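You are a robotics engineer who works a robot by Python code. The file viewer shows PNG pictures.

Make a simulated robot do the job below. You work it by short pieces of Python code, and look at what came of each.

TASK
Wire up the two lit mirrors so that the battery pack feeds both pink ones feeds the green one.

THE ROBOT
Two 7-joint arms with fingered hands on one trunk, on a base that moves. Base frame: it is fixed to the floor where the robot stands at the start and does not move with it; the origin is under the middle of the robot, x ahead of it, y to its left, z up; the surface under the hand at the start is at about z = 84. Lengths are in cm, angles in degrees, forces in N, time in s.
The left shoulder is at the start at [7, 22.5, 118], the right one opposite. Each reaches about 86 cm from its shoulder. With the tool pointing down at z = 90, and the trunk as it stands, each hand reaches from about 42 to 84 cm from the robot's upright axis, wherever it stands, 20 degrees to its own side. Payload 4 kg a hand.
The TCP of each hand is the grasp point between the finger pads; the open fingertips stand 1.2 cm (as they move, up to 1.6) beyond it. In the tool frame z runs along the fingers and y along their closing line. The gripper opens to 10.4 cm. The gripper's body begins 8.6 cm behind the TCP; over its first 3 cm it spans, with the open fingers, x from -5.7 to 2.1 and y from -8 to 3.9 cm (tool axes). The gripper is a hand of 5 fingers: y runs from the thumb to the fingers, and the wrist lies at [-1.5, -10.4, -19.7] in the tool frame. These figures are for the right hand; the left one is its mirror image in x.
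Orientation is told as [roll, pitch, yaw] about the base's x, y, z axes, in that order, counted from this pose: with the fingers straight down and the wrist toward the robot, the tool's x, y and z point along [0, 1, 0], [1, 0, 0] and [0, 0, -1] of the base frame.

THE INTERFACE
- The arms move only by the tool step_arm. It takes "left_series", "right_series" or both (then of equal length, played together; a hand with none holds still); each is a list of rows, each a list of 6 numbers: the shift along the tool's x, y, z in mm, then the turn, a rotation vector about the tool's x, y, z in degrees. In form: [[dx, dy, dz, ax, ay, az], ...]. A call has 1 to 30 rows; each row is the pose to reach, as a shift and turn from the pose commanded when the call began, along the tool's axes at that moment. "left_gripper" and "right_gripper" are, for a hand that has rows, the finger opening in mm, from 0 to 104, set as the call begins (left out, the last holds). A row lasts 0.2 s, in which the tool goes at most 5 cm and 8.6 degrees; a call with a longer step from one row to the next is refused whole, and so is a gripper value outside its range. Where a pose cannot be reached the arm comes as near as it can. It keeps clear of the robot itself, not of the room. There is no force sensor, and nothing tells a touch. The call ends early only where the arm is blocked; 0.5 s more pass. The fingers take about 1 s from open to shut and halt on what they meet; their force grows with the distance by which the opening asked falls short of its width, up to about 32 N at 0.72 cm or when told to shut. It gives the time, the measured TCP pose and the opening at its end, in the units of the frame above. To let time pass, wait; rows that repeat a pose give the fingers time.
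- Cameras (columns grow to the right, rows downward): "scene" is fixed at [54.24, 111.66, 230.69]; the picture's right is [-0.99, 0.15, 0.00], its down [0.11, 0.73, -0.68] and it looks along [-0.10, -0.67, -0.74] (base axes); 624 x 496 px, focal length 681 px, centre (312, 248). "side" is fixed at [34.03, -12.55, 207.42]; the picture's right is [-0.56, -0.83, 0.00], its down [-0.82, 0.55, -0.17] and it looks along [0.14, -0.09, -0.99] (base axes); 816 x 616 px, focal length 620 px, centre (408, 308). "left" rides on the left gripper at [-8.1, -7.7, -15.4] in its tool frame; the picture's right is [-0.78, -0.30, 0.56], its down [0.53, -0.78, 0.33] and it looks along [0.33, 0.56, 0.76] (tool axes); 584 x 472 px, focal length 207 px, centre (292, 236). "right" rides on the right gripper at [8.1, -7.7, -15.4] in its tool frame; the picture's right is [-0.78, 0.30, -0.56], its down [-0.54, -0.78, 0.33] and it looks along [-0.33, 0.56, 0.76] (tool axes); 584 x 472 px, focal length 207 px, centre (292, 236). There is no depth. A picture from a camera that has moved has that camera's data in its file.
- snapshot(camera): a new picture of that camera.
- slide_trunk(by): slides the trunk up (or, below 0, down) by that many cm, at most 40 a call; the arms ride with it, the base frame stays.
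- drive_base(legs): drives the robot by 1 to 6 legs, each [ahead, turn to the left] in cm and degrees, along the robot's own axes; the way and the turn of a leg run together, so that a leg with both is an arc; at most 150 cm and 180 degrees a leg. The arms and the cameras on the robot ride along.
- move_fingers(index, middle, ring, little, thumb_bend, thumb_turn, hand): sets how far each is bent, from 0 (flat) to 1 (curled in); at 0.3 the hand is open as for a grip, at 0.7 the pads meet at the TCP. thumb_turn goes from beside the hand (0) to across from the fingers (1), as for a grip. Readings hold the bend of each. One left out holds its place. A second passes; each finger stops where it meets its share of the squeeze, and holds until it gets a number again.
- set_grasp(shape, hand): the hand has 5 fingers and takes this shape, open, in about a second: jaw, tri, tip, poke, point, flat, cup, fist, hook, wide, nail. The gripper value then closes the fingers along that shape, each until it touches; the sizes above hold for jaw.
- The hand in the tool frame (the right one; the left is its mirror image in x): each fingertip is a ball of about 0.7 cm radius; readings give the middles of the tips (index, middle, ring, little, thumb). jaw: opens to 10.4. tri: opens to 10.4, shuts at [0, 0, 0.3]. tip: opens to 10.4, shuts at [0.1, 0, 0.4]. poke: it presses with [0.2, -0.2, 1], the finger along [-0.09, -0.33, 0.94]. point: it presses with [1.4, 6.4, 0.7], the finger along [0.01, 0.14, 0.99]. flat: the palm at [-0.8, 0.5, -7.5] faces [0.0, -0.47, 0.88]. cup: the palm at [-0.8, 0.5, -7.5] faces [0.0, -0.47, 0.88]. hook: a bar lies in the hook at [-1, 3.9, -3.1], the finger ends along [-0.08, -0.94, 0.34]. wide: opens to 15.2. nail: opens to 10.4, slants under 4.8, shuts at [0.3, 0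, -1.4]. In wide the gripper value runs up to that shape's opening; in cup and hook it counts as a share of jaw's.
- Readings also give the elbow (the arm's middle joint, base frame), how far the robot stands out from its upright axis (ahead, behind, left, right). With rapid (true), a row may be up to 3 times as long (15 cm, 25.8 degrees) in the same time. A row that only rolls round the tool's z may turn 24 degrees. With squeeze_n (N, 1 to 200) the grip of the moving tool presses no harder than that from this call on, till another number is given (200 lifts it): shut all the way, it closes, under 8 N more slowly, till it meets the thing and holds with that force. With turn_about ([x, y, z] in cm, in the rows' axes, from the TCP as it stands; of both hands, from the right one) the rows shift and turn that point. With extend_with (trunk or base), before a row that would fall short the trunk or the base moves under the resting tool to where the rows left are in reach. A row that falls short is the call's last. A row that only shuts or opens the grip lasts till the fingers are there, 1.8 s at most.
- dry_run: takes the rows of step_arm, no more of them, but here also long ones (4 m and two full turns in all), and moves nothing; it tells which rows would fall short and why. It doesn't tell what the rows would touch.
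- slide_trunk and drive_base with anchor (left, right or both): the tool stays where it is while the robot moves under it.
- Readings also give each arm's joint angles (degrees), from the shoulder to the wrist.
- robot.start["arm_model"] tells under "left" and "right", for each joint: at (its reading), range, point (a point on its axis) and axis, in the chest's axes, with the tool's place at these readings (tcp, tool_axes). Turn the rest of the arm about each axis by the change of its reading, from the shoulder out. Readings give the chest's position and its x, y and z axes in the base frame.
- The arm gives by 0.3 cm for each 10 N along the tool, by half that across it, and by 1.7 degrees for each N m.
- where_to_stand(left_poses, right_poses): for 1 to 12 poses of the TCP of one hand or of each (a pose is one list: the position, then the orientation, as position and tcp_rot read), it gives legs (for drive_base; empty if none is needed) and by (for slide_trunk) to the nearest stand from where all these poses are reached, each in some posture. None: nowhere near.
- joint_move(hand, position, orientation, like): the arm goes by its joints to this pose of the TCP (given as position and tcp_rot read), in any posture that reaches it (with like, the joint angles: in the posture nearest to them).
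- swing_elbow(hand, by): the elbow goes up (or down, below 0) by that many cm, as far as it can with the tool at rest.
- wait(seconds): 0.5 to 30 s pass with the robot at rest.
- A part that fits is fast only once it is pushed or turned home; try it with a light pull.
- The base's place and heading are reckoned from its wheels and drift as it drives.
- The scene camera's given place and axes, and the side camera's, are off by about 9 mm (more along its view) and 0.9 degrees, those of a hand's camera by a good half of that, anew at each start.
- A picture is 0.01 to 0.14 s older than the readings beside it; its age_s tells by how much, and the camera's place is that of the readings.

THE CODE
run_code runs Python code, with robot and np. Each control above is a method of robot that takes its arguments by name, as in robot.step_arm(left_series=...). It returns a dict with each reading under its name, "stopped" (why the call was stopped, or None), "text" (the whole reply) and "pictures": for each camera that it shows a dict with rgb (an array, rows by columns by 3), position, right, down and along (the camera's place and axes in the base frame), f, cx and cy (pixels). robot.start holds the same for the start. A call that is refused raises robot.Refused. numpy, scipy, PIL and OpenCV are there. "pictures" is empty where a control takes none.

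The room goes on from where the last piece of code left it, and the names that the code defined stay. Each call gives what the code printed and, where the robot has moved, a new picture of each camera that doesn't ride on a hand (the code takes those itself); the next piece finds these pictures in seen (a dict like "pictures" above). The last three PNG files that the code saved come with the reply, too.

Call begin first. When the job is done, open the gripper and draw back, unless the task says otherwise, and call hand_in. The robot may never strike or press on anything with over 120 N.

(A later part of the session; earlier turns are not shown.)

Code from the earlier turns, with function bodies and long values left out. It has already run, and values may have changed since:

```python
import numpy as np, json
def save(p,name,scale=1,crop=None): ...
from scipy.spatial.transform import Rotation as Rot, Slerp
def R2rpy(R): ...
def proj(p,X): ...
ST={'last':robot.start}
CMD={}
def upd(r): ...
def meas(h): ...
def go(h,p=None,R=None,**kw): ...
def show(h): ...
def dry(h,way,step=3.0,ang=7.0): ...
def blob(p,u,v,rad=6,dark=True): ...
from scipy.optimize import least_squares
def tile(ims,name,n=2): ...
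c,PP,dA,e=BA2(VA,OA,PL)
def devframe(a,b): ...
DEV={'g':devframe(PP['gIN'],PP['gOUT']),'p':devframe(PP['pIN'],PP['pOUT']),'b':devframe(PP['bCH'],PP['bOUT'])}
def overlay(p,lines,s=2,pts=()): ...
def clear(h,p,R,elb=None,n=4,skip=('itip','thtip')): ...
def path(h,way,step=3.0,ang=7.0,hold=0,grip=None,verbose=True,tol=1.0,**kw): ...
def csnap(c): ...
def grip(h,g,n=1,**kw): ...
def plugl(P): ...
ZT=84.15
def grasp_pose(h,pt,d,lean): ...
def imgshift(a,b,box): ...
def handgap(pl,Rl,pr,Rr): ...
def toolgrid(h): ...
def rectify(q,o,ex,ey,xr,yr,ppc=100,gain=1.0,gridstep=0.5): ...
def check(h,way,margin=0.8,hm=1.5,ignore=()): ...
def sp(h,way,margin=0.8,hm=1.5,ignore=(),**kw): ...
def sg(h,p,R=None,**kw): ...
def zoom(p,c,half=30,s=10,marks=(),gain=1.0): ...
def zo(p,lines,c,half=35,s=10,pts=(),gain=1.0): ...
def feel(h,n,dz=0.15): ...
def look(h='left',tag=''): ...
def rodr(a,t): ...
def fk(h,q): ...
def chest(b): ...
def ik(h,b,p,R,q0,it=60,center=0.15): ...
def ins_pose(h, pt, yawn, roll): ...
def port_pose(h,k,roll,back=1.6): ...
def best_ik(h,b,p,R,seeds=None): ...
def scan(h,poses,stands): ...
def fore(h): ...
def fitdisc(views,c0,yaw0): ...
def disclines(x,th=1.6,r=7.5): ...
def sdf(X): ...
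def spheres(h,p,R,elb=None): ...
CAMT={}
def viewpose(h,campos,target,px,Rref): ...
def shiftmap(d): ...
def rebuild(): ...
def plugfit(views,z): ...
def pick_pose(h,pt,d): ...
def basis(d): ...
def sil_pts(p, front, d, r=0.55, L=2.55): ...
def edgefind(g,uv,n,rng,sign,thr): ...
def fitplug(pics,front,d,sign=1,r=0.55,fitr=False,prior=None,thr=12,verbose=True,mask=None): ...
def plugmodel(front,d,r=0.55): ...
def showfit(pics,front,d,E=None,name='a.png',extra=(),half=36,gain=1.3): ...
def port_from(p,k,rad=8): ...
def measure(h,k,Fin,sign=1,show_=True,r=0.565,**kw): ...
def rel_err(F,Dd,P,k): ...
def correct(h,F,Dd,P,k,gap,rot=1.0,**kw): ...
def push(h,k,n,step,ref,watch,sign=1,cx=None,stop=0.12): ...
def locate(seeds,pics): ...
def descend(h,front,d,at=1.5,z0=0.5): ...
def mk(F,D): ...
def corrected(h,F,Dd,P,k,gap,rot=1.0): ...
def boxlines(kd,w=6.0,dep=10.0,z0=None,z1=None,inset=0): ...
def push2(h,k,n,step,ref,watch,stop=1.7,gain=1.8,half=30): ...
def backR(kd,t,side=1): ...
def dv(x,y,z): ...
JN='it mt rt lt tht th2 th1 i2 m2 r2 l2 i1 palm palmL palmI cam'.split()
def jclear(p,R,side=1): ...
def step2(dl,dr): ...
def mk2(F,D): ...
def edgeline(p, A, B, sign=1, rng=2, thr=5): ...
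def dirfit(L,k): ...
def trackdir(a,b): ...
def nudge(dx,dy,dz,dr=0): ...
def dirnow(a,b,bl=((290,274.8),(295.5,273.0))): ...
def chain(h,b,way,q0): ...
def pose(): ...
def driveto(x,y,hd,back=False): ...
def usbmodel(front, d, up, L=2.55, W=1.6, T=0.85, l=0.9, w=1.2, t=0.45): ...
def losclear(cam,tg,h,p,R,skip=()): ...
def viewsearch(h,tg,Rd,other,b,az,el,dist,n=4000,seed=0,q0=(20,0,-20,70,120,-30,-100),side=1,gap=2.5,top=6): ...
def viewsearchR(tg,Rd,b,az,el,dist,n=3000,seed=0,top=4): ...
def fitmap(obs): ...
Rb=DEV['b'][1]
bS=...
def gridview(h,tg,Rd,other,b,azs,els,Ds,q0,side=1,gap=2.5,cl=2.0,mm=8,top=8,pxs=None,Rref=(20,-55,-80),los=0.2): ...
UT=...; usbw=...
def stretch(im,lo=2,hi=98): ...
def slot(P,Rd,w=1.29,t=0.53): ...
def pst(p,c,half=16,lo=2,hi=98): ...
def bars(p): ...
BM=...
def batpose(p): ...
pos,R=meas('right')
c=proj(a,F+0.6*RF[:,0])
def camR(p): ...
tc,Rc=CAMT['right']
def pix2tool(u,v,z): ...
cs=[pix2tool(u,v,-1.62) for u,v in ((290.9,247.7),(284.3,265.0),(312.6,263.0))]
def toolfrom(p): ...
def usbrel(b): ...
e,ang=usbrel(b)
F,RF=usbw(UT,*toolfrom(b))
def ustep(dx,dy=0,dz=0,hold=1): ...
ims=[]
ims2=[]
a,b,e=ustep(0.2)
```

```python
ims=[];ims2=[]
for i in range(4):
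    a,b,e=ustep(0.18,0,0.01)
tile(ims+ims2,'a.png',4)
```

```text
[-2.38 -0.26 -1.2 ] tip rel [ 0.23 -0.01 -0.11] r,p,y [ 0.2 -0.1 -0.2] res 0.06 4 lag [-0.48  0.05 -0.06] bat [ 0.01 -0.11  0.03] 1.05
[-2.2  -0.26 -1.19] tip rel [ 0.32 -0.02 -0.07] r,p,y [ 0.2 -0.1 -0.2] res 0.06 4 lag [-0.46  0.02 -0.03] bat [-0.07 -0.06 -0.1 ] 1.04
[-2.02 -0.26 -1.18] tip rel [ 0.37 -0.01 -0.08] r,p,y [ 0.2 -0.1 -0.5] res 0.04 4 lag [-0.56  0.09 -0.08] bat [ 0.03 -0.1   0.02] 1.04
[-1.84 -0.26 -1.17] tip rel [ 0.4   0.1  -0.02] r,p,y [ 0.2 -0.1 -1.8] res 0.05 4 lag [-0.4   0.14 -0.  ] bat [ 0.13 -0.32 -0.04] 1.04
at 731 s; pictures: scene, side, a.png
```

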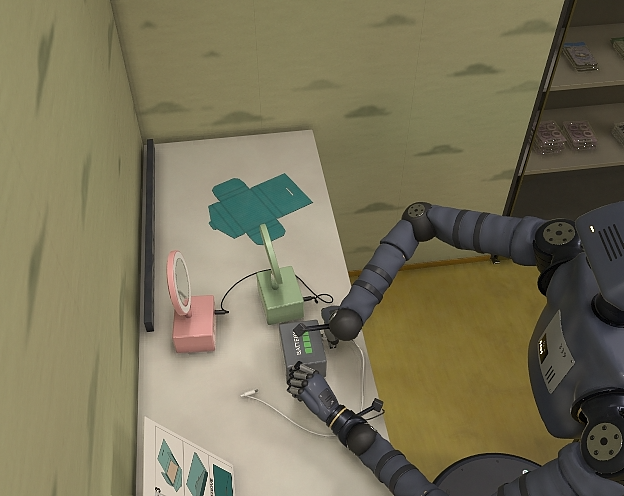

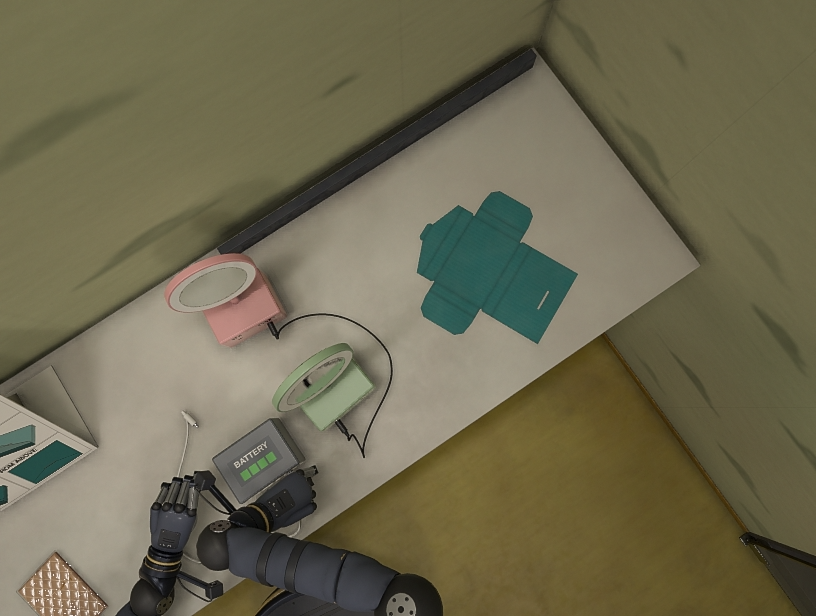

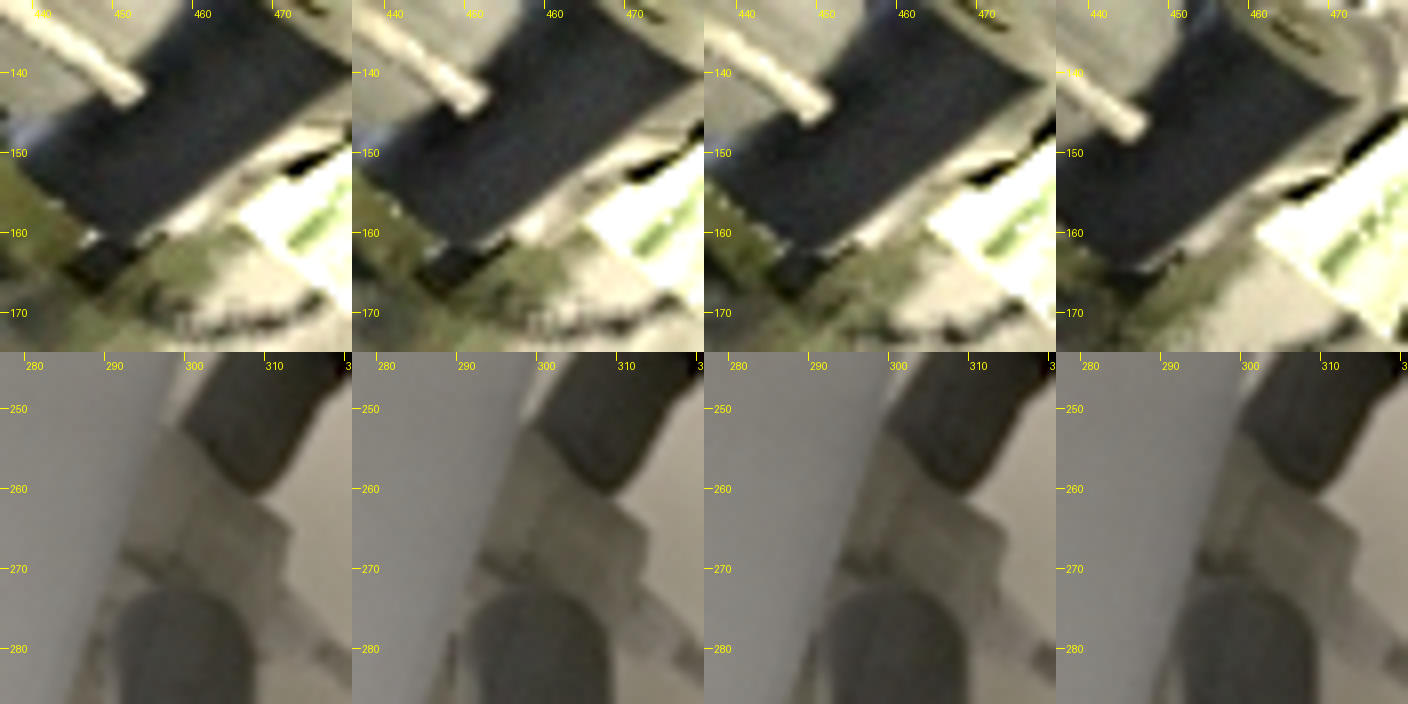

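```python
ims=[];ims2=[]
a,b,e=ustep(-0.42,-0.05,0,hold=2)
oo,RR,sd,nb=batpose(b); print(oo-DEV['b'][0],np.degrees(np.arctan2(RR[1,0],RR[0,0])))
yb=np.arctan2(RR[1,0],RR[0,0]); yv=np.array([-np.sin(yb),np.cos(yb),0]); oo[2]=88.05; oo[:2]=0.5*oo[:2]+0.5*(DEV['b'][0][:2]+[0.05,-0.15])
PP['bOUT']=oo-3.21*yv; PP['bCH']=oo+3.21*yv; rebuild(); Rb=DEV['b'][1]; nb_=Rb[:,0]
WS=np.array([[0.6,7.1,-0.4,.7],[-1.1,7.1,-0.3,.7],[-2.8,7,-0.6,.7],[-4.4,6.7,-2.6,.7],[0,-7.2,-0.5,.8],[0,-7,-3.3,1.1],[0.3,-3.8,-7,2.0],[0.5,5.6,-4,1.1],[-1.1,5.6,-4,1],[-2.8,5.6,-4,1],[-4.3,5.4,-5,1],[0.5,2.5,-7.5,1.4],[-1.7,-1,-9.5,3.6],[-4,1,-8,2],[0.5,1.2,-8,2],[8.5,-8.4,-16.3,2.5],[-1.5,-10.4,-19.7,3.9],[-1.5,-7,-15.2,3.8]])
WN=JN+['wrist','flange']
def wclear(p,R):
    S=WS.copy(); S[:,0]*=-1; X=p+S[:,:3]@R.T; o=[]
    for k_,d in sdf(X).items():
        d=d-S[:,3]; o+=[(round(float(d[j]),1),k_,WN[j]) for j in range(len(d))]
    Y,r,nm=spheres('right',*CMD['right'],ST['last']['right_elbow']); D=np.linalg.norm(X[:,None]-Y[None],axis=2)-S[:,3][:,None]-r[None]
    g=[(round(float(D[i].min()),1),WN[i],nm[D[i].argmin()]) for i in range(len(X))]
    return sorted(o)[:5],sorted(g)[:3]
def db(x,y,z): o,Rd=DEV['b']; return o+Rd@np.array([x,y,z-o[2]])
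for t in (10,15,20):
    RG=backR('b',t,side=-1); pG=db(5,4.2,90.1); print(t,R2rpy(RG).round(0),wclear(pG,RG))
    q_,e_,m,el=ik('left',bS,pG,RG,ST['last']['left_joint angles']); print('    ',e_.round(1),m.round(),q_.round(),el.round())
```

```text
[-2.26 -0.31 -1.17] tip rel [ 0.35 -0.02 -0.01] r,p,y [ 0.2 -0.1 -1.8] res 0.07 4 lag [-0.05 -0.12 -0.01] bat [ 0.14 -0.2  -0.12] 1.06
[ 0.04 -0.21 -0.11] 0.8499358475520836
10 [-80.   0.   1.] ([(0.9, 'bbox', 'i2'), (1.3, 'bbox', 'm2'), (1.3, 'bbox', 'rt'), (1.3, 'bbox', 'th2'), (1.4, 'bbox', 'it')], [(2.0, 'tht', 'th2'), (4.5, 'th2', 'th2'), (6.3, 'cam', 'wrist')])
     0.0 22.0 [ 26.  -1. -47.  65.  -5.  -3. 108.] [14. 63. 97.]
15 [-75.   0.   1.] ([(0.8, 'bbox', 'i2'), (1.3, 'bbox', 'm2'), (1.3, 'bbox', 'rt'), (1.3, 'bbox', 'th2'), (1.4, 'bbox', 'it')], [(2.0, 'tht', 'th2'), (4.5, 'th2', 'th2'), (4.9, 'cam', 'wrist')])
     0.0 24.0 [ 28.   1. -49.  68.  -2. -10. 105.] [15. 64. 97.]
20 [-70.   0.   1.] ([(0.7, 'bbox', 'i2'), (1.2, 'bbox', 'th2'), (1.3, 'bbox', 'm2'), (1.3, 'bbox', 'rt'), (1.4, 'bbox', 'it')], [(2.0, 'tht', 'th2'), (3.5, 'cam', 'wrist'), (4.4, 'th2', 'th2')])
     0.0 25.0 [ 30.   2. -52.  71.  -1. -17. 103.] [16. 64. 98.]
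at 732 s; pictures: scene, side
```

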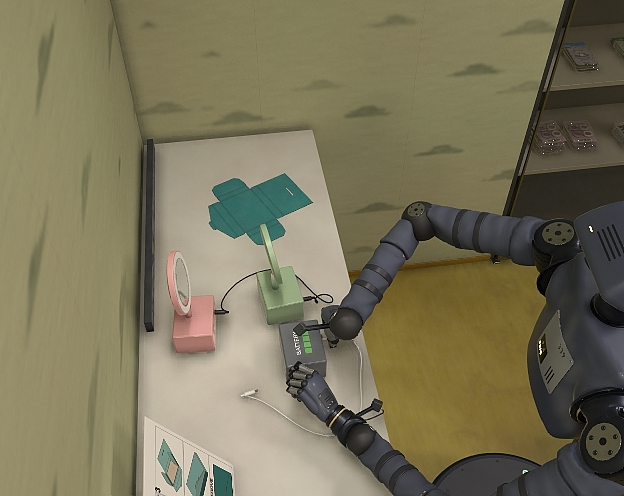

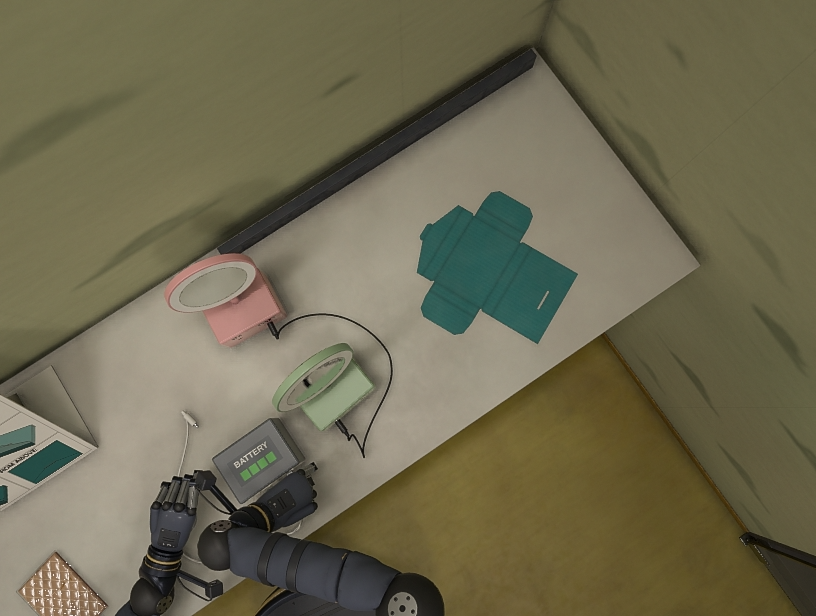

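```python
RG=backR('b',18,side=-1); pG=db(5,4.0,90.0)
wl=[(CMD['left'][0]+[0,7,4],CMD['left'][1]),(pG-13*RG[:,2]+[0,0,4],RG)]
print(check('left',wl)); r=dry('left',wl+[(pG-6*RG[:,2],RG),(pG,RG)])
if 'every row' in r['text']:
    sp('left',wl,step=2.5,hold=1)
    upd(robot.step_arm(left_series=[[0]*6],squeeze_n=25))
    r=upd(robot.set_grasp(shape='wide',hand='left')); r=grip('left',132,n=3); print(r['left_fingertips']); show('right')
    a=csnap('left'); overlay(a,boxlines('b',w=6.3),2,[PP['bOUT'],PP['bCH']]).save('b.png')
```

```text
((2.9, 'table', 'cam'), (np.float64(6.4), 'i2', 'cam'), np.True_)
every row is in reach
left fingertips at the last pose, as now bent (base frame): [[45.4, 21.0, 90.6], [43.2, 24.4, 90.5], [42.8, 25.8, 89.3], [42.7, 26.7, 88.3], [41.7, 21.0, 90.6]]
left p [43.36 32.35 98.02] rpy [-72.0, 0.0, 0.7] err [-0.2   0.39  0.  ] 0.1 open 2.28 elb [20.68, 79.93, 103.53] q [40.0, 30.4, -66.1, 99.6, -2.3, -24.4, 131.7] t 735.9
132 open 13.28 idx [-0.6, 7.22, -0.62] th [-0.01, -7.22, -0.57] mid [1.09, 7.31, -0.55] [0.23, 0.22, 0.2, 0.14, 0.0, 1.0]
[[-0.6, 7.22, -0.62], [1.09, 7.31, -0.55], [2.64, 7.43, -0.89], [4.24, 6.94, -2.79], [-0.01, -7.22, -0.57]]
right p [36.48 12.26 86.85] rpy [0.1, 0.0, -90.9] err [ 0.04  0.05 -0.03] 0.4 open 1.07 elb [13.13, 2.33, 116.0] q [70.3, 35.2, -94.8, 89.4, 48.9, -101.8, 138.4] t 739.1
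at 739 s; pictures: scene, side, b.png
```

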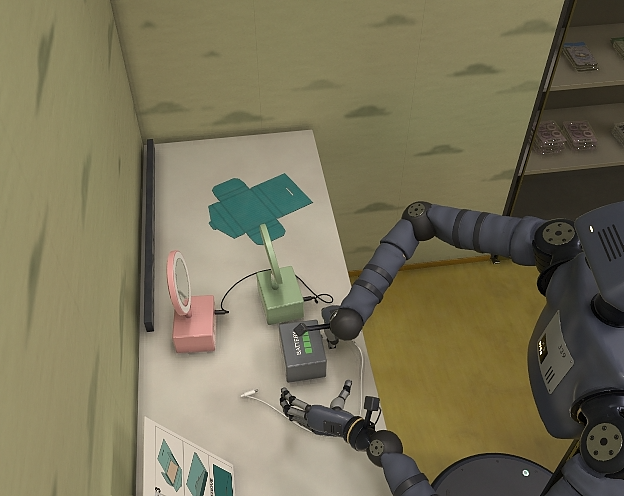

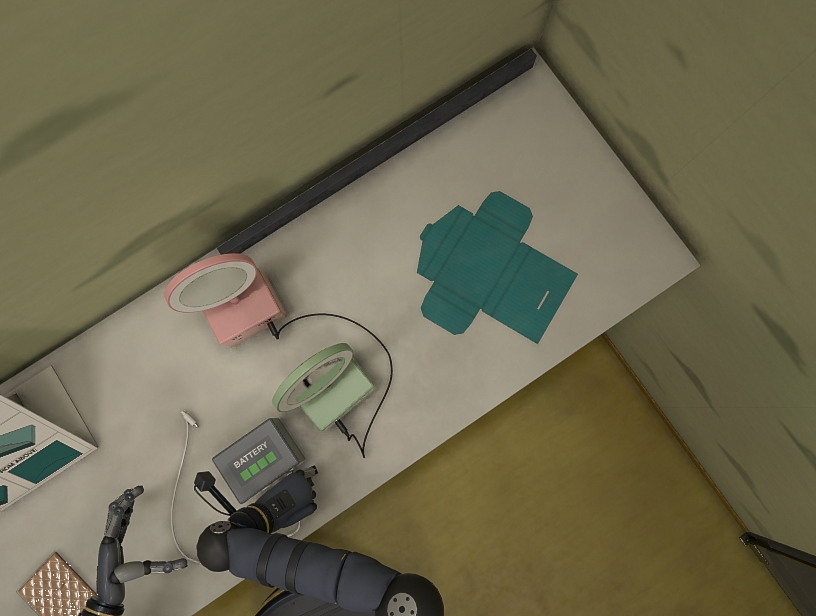

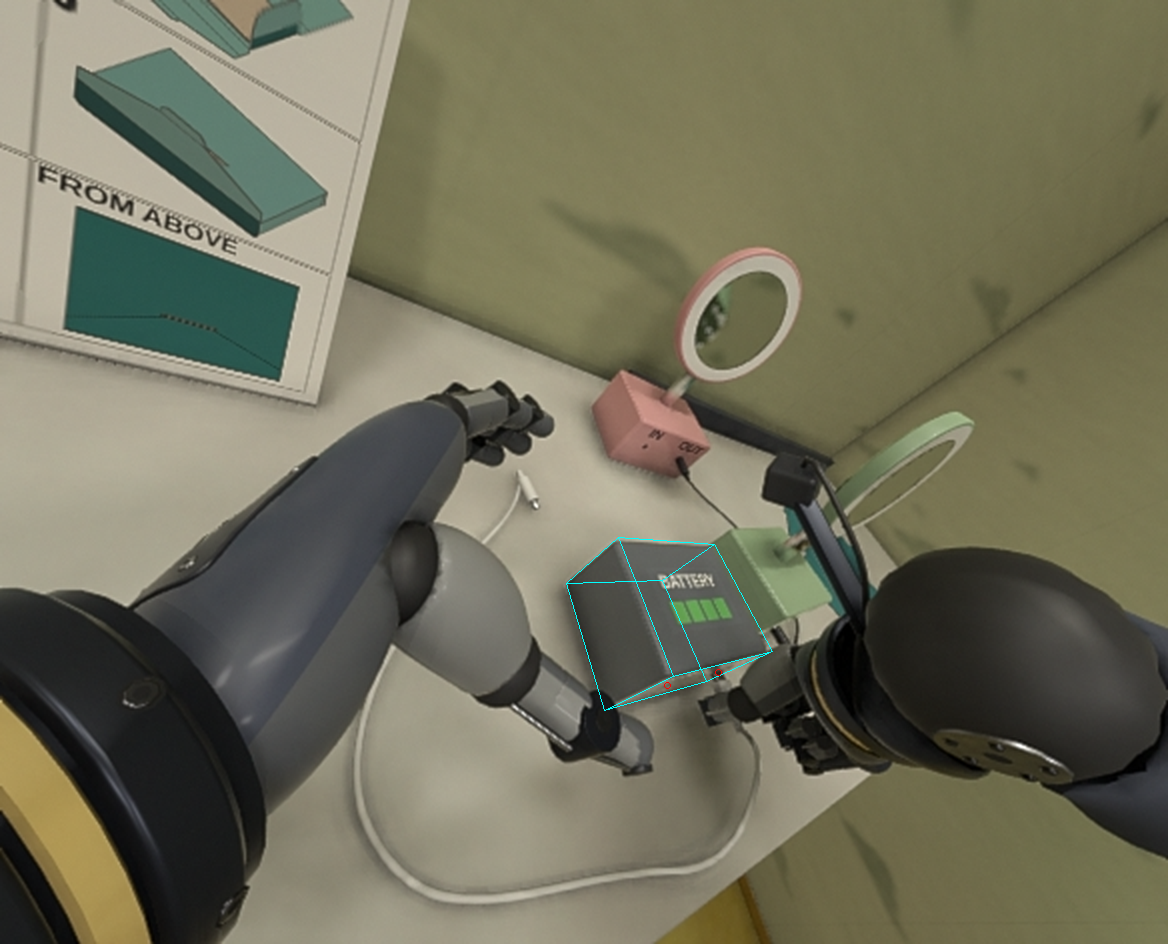

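```python
b0=csnap('right'); o0=batpose(b0)[0]
path('left',[(pG-7*RG[:,2]+[0,0,0.5],RG),(pG-2.5*RG[:,2],RG)],step=1.5,hold=2)
a=csnap('left'); overlay(a,boxlines('b',w=6.3),2,[PP['bOUT'],PP['bCH']]).save('a.png'); b=csnap('right'); save(b,'b.png',2); usbrel(b)
```

```text
left p [43.46 22.27 90.79] rpy [-72.1, -0.3, 0.6] err [-0.24  0.3   0.02] 0.4 open 13.28 elb [18.52, 68.39, 98.94] q [34.6, 9.1, -62.3, 75.6, -15.8, -17.3, 131.0] t 741.7
tip rel [0.34 0.09 0.06] r,p,y [ 0.2 -0.2 -1.7] res 0.06 4 lag [ 0.04  0.01 -0.06] bat [ 0.09 -0.08  0.04] 1.08
at 742 s; pictures: scene, side, a.png, b.png
```

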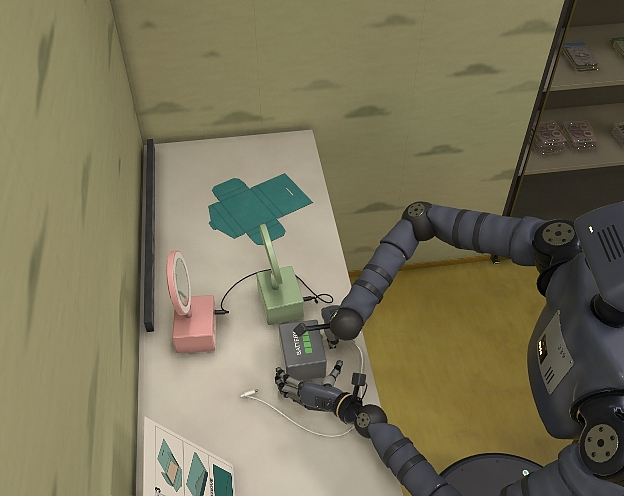

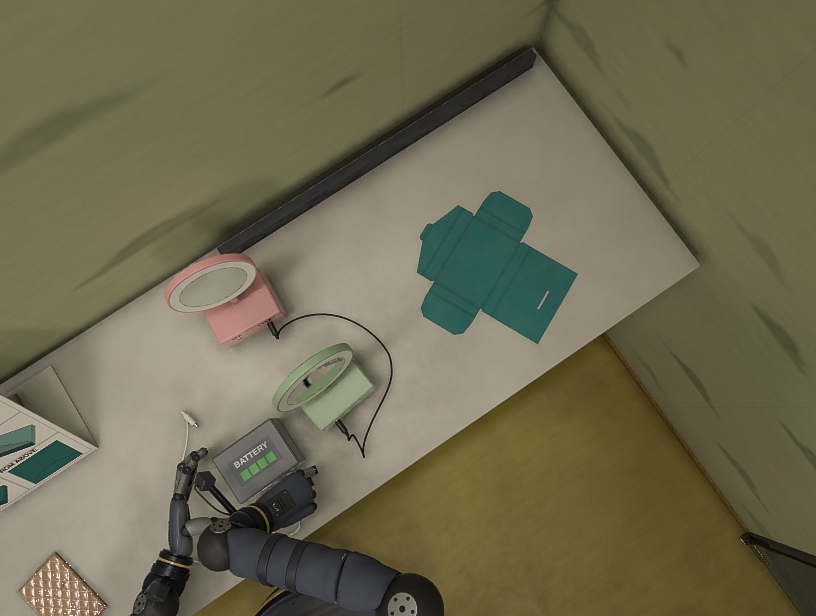

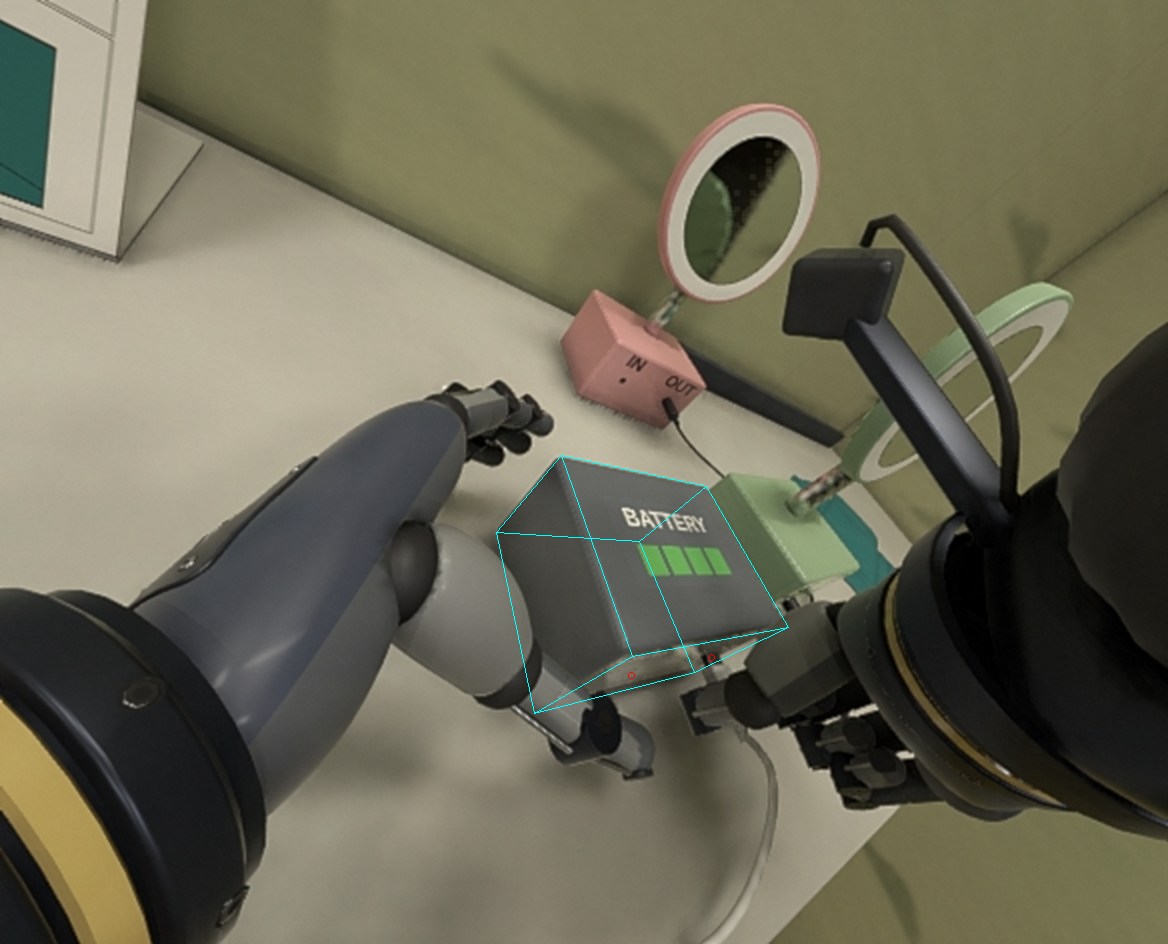

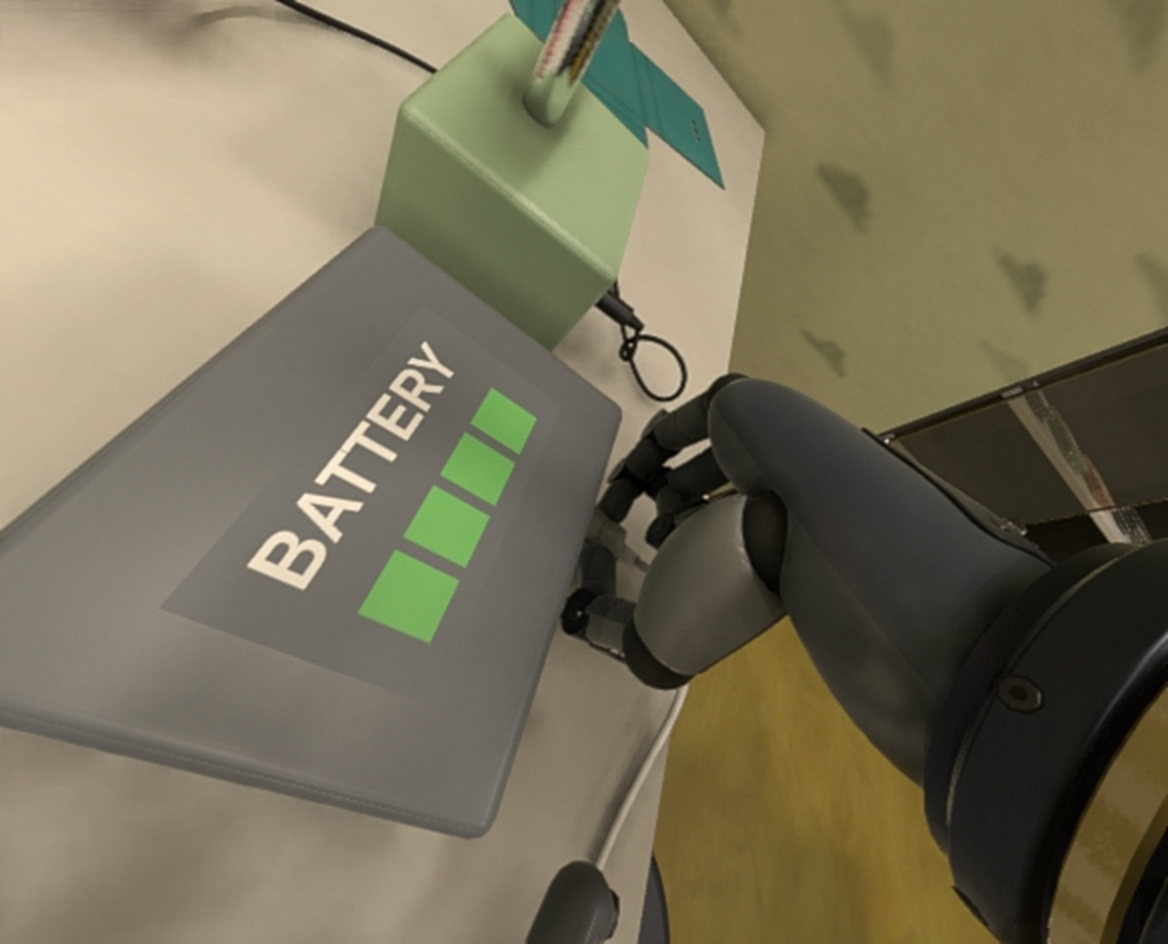

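```python
path('left',[(pG+[0.22,-0.2,0],RG)],step=0.8,hold=2)
usbrel(csnap('right'))
for g_ in (118,110,104):
    r=grip('left',g_,n=2,squeeze_n=8); usbrel(csnap('right'))
r=grip('left',0,n=2,squeeze_n=8); usbrel(csnap('right'))
r=grip('left',0,n=2,squeeze_n=22); b=csnap('right'); usbrel(b); print(r['left_fingertips']); show('left')
a=csnap('left'); overlay(a,boxlines('b',w=6.3),2,[PP['bOUT'],PP['bCH']]).save('a.png'); save(b,'b.png',2)
```

```text
left p [43.88 19.46 89.82] rpy [-72.1, -0.3, 0.6] err [-0.08  0.07 -0.18] 0.4 open 13.28 elb [18.01, 65.59, 98.81] q [34.8, 3.7, -60.7, 68.8, -17.8, -15.1, 130.2] t 743.0
tip rel [0.37 0.04 0.02] r,p,y [ 0.3 -0.2 -1.7] res 0.06 4 lag [-0.04 -0.   -0.02] bat [-0.02 -0.03  0.01] 1.08
118 open 11.75 idx [-0.68, 6.63, -0.09] th [-0.06, -6.58, -0.22] mid [1.13, 6.68, 0.03] [0.27, 0.26, 0.26, 0.23, 0.12, 0.97]
tip rel [0.36 0.05 0.01] r,p,y [ 0.3 -0.1 -1.7] res 0.05 4 lag [-0.05  0.01 -0.03] bat [-0.02 -0.03  0.  ] 1.08
110 open 11.53 idx [-0.61, 6.29, -0.08] th [0.01, -5.77, 0.08] mid [1.12, 6.21, 0.13] [0.29, 0.29, 0.29, 0.3, 0.38, 0.98]
tip rel [0.35 0.06 0.04] r,p,y [ 0.3 -0.1 -1.7] res 0.06 4 lag [-0.06  0.02 -0.01] bat [-0.02 -0.03  0.  ] 1.08
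104 open 11.48 idx [-0.61, 6.29, -0.08] th [0.01, -5.77, 0.08] mid [1.12, 6.21, 0.13] [0.29, 0.29, 0.3, 0.3, 0.38, 0.97]
tip rel [0.34 0.06 0.03] r,p,y [ 0.3 -0.2 -1.7] res 0.05 4 lag [-0.07  0.02 -0.01] bat [-0.02 -0.03  0.  ] 1.08
0 open 11.46 idx [-0.61, 6.29, -0.08] th [0.01, -5.77, 0.08] mid [1.12, 6.21, 0.13] [0.29, 0.29, 0.3, 0.3, 0.38, 0.97]
tip rel [0.34 0.06 0.04] r,p,y [ 0.3 -0.1 -1.7] res 0.05 4 lag [-0.07  0.02 -0.01] bat [-0.02 -0.03 -0.  ] 1.08
0 open 9.91 idx [-0.85, 6.17, -0.02] th [0.14, -5.3, 0.17] mid [1.1, 5.88, 0.24] [0.3, 0.31, 0.3, 0.31, 0.38, 0.98]
tip rel [0.26 0.05 0.07] r,p,y [ 0.2 -0.1 -1.5] res 0.06 4 lag [-0.04  0.08 -0.01] bat [ 0.12 -0.07  0.1 ] 1.07
[[-0.85, 6.17, -0.02], [1.1, 5.88, 0.24], [2.77, 6.04, 0.04], [4.36, 5.63, -1.91], [0.14, -5.3, 0.17]]
left p [43.67 19.52 89.99] rpy [-72.0, -0.4, 0.5] err [-0.29  0.13 -0.01] 0.5 open 9.91 elb [18.17, 65.59, 98.64] q [34.5, 3.8, -60.5, 69.2, -18.2, -15.1, 130.1] t 747.5
at 747 s; pictures: scene, side, a.png, b.png
```

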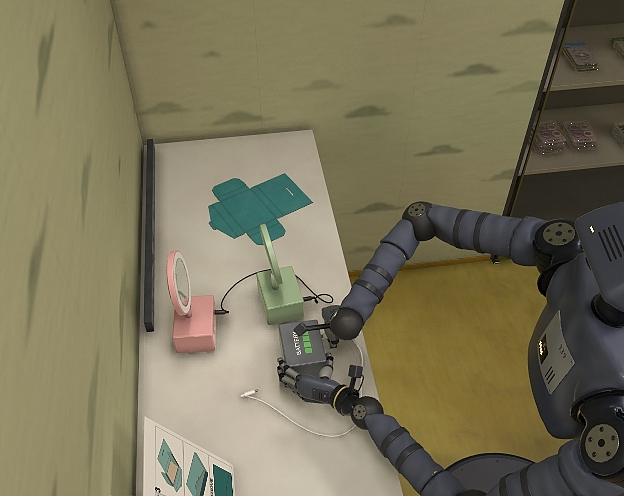

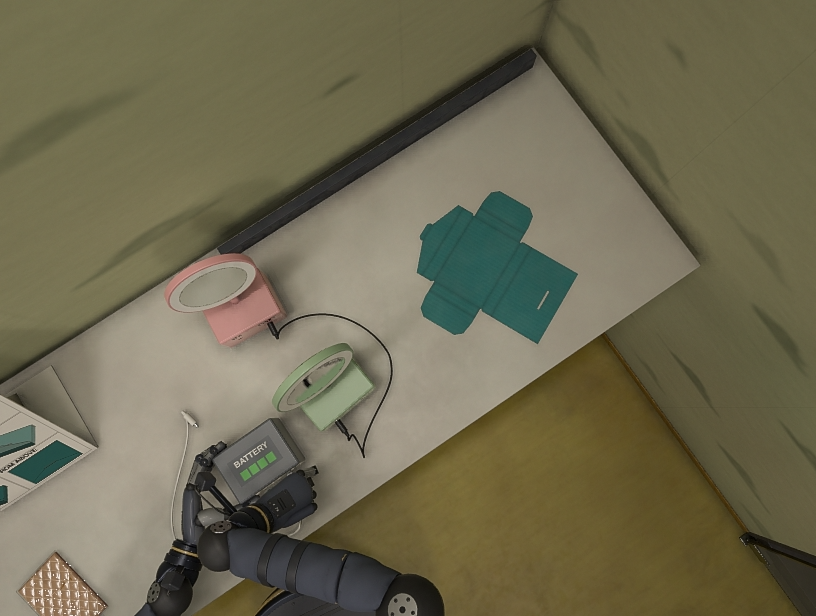

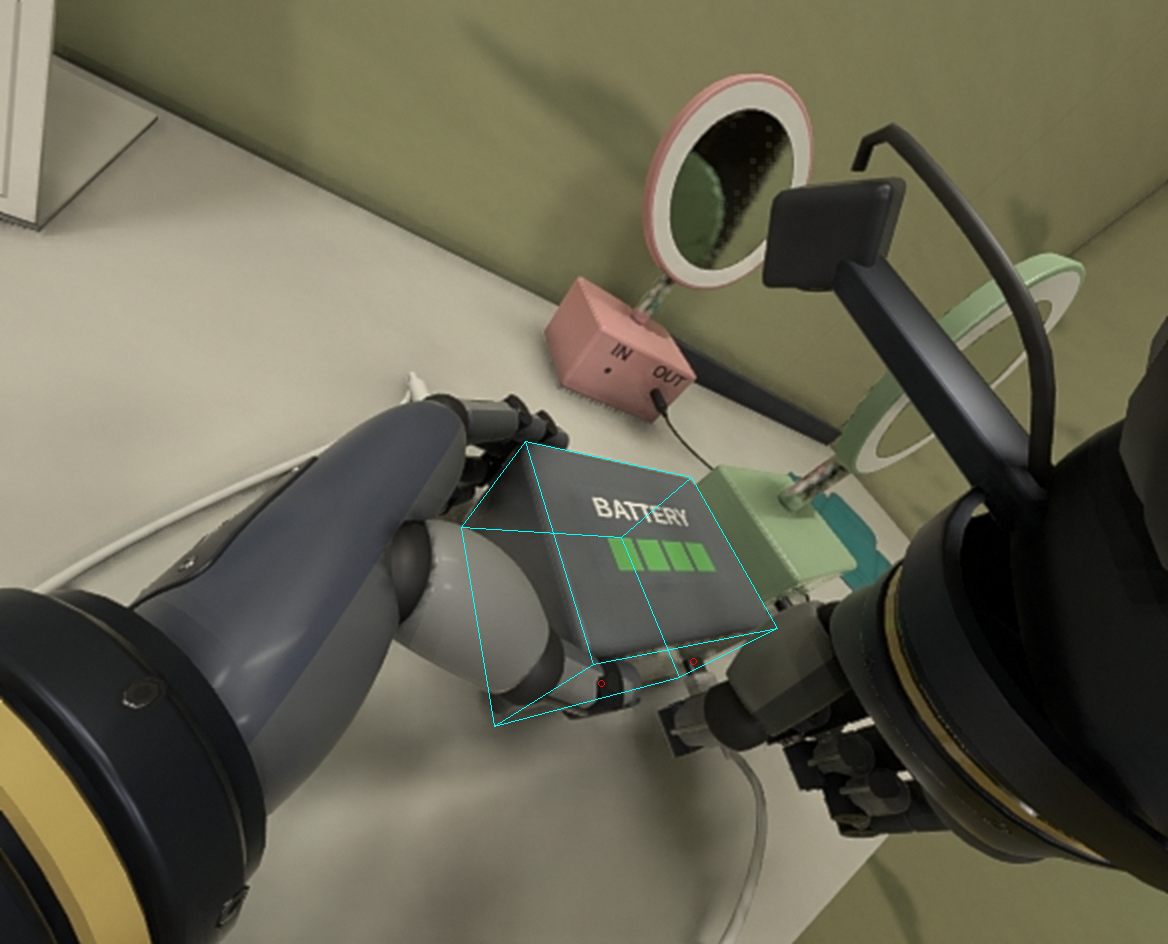

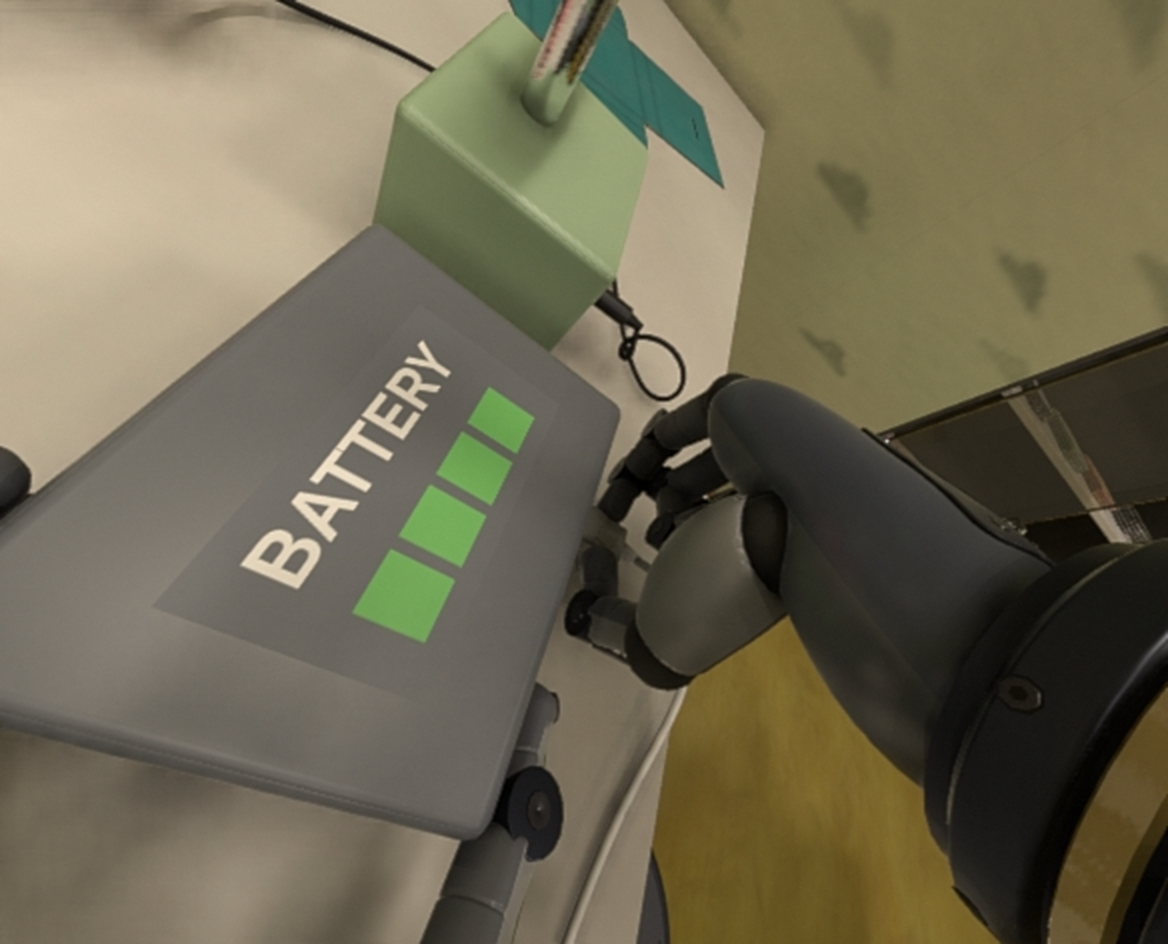

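```python
go('left',CMD['left'][0]-0.35*nb_,hold=1)
tipw=PP['bOUT']; Q=rodr([0,0,1],np.radians(1.5)); go('right',tipw+Q@(CMD['right'][0]-tipw),Q@CMD['right'][1],hold=1)
grip('right',0,squeeze_n=18)
def ustep(dx,dy=0,dz=0,dl=0,hold=1):
    if dl: go('left',CMD['left'][0]-dl*nb_,verbose=False)
    go('right',CMD['right'][0]+Rb@np.array([dx,dy,dz]),hold=hold,verbose=False); a=csnap('left'); b=csnap('right')
    print((Rb.T@(CMD['right'][0]-PP['bOUT'])).round(2),end=' '); e,ang=usbrel(b); print('      Llag',Rb.T@(meas('left')[0]-CMD['left'][0]),b['tips'][0],b['tips'][4])
    ims.append(zoom(a,(348,335),16,11,gain=1.8)); ims2.append(zoom(b,(302,265),22,8,gain=1.6)); return a,b,e
ims=[];ims2=[]
a,b,e=ustep(0.25); a,b,e=ustep(0.22,dl=0.05); a,b,e=ustep(0.2,dl=0.1); a,b,e=ustep(0.18,dl=0.15)
tile(ims+ims2,'a.png',4)
```

```text
left p [43.45 19.49 90.11] rpy [-72.0, -1.1, 0.6] err [-0.16  0.1   0.11] 1.1 open 10.04 elb [17.54, 65.55, 98.36] q [33.7, 3.6, -59.7, 69.6, -19.4, -15.1, 129.7] t 748.1
right p [36.27 12.24 87.01] rpy [0.1, 0.0, -89.4] err [-0.17  0.09  0.13] 0.4 open 1.07 elb [13.2, 2.47, 116.02] q [70.4, 35.8, -95.1, 90.2, 48.4, -101.3, 137.5] t 748.6
0 open 1.07 idx [0.35, 1.24, -1.32] th [0.25, -1.49, -1.59] mid [-0.88, -0.35, -5.78] [0.74, 1.0, 1.0, 1.0, 0.5, 1.0]
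[-2.16 -0.13 -1.17] tip rel [ 0.42  0.06 -0.05] r,p,y [ 0.2 -0.3  0.1] res 0.07 4 lag [-0.09  0.06  0.05] bat [0.11 0.03 0.02] 1.06
      Llag [-0.11  0.12  0.11] [0.35, 1.24, -1.32] [0.25, -1.49, -1.59]
[-1.94 -0.13 -1.17] tip rel [ 0.46  0.05 -0.1 ] r,p,y [ 0.2 -0.3 -0.1] res 0.06 4 lag [-0.26  0.12 -0.02] bat [ 0.21 -0.06  0.05] 1.06
      Llag [-0.07  0.26  0.12] [0.35, 1.24, -1.32] [0.22, -1.4, -1.55]
[-1.74 -0.13 -1.17] tip rel [ 0.54  0.05 -0.1 ] r,p,y [ 0.2 -0.3 -0.8] res 0.06 4 lag [-0.25  0.09 -0.14] bat [ 0.41 -0.14  0.02] 1.04
      Llag [0.05 0.26 0.14] [0.35, 1.24, -1.32] [0.11, -1.4, -1.55]
[-1.56 -0.13 -1.17] tip rel [ 0.55  0.04 -0.11] r,p,y [ 0.2 -0.1 -1.4] res 0.06 4 lag [-0.43 -0.01 -0.16] bat [ 0.39 -0.1   0.07] 1.04
      Llag [0.17 0.28 0.17] [0.35, 1.24, -1.32] [0.18, -1.33, -1.55]
at 753 s; pictures: scene, side, a.png
```

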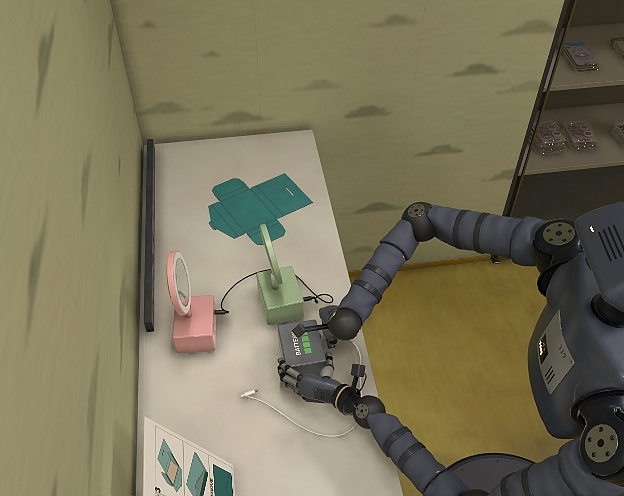

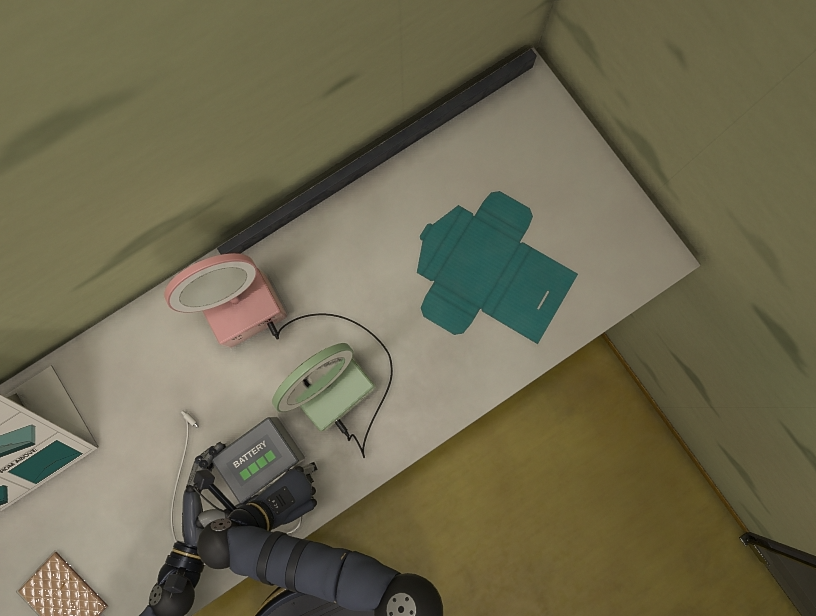

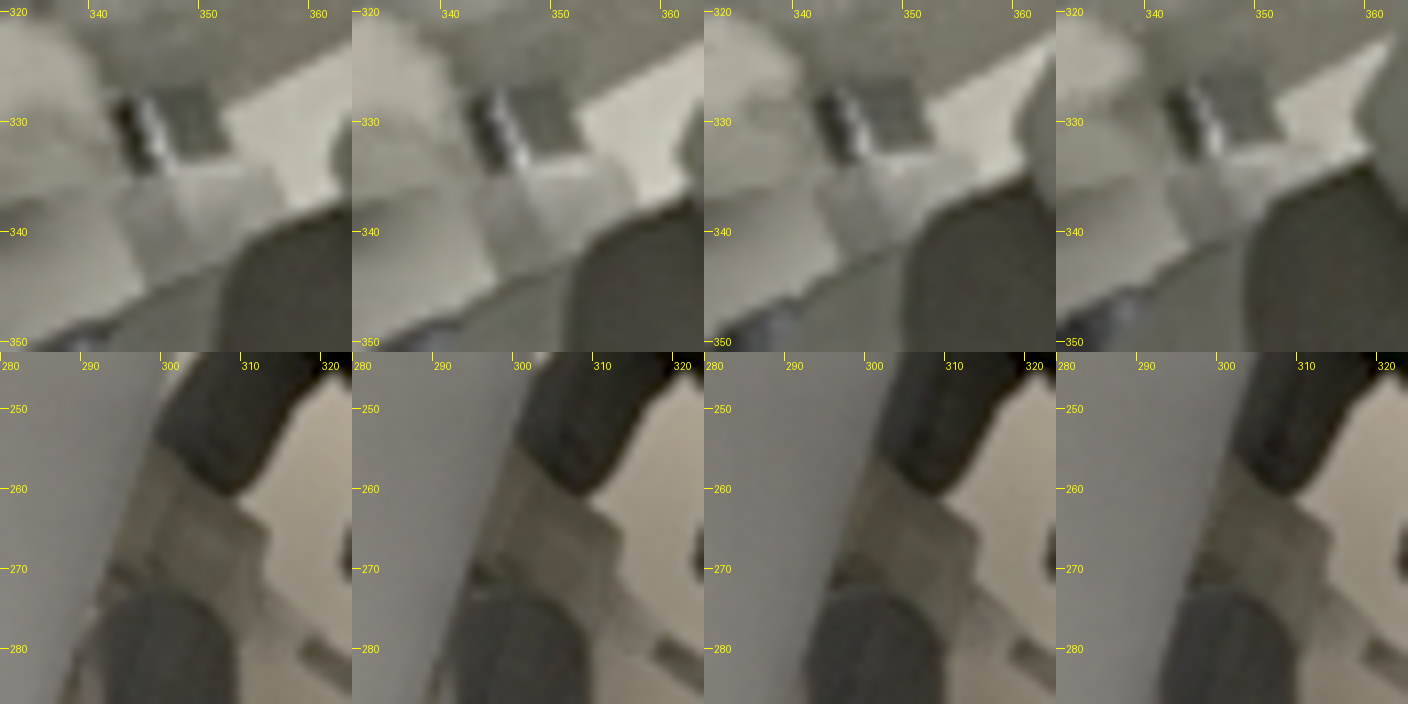

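```python
oo,RR,sd,nb=batpose(a); print(oo-DEV['b'][0],sd,nb,np.degrees(np.arctan2(RR[1,0],RR[0,0])),RR.T@(a['position']-oo))
Pp=oo+RR@np.array([0,-3.21,0])
edge=[np.array([oo+RR@np.array([0,y,z]) for y in (-6,6)]) for z in (-3.6,3.1)]
tile([zo(a,[],Pp,20,18,gain=1.6),zo(a,slot(Pp,RR)+edge,Pp,20,18,gain=1.6),zo(a,usbmodel(Pp-0.6*RR[:,0],RR[:,0],RR[:,2]),Pp,20,18,gain=1.6)],'a.png',3)
```

```text
[ 0.24 -0.21  0.05] 0.20027899708420552 4 2.075906959960013 [-3.11 15.98 14.72]
at 753 s; pictures: none, as the robot has not moved
```

```python
tile([zo(a,[],Pp,20,16,gain=1.6),zo(a,slot(Pp,RR)+edge,Pp,20,16,gain=1.6),zo(a,usbmodel(Pp-0.6*RR[:,0],RR[:,0],RR[:,2]),Pp,20,16,gain=1.6)],'d.png',3)
```

```text
at 753 s; pictures: d.png
```

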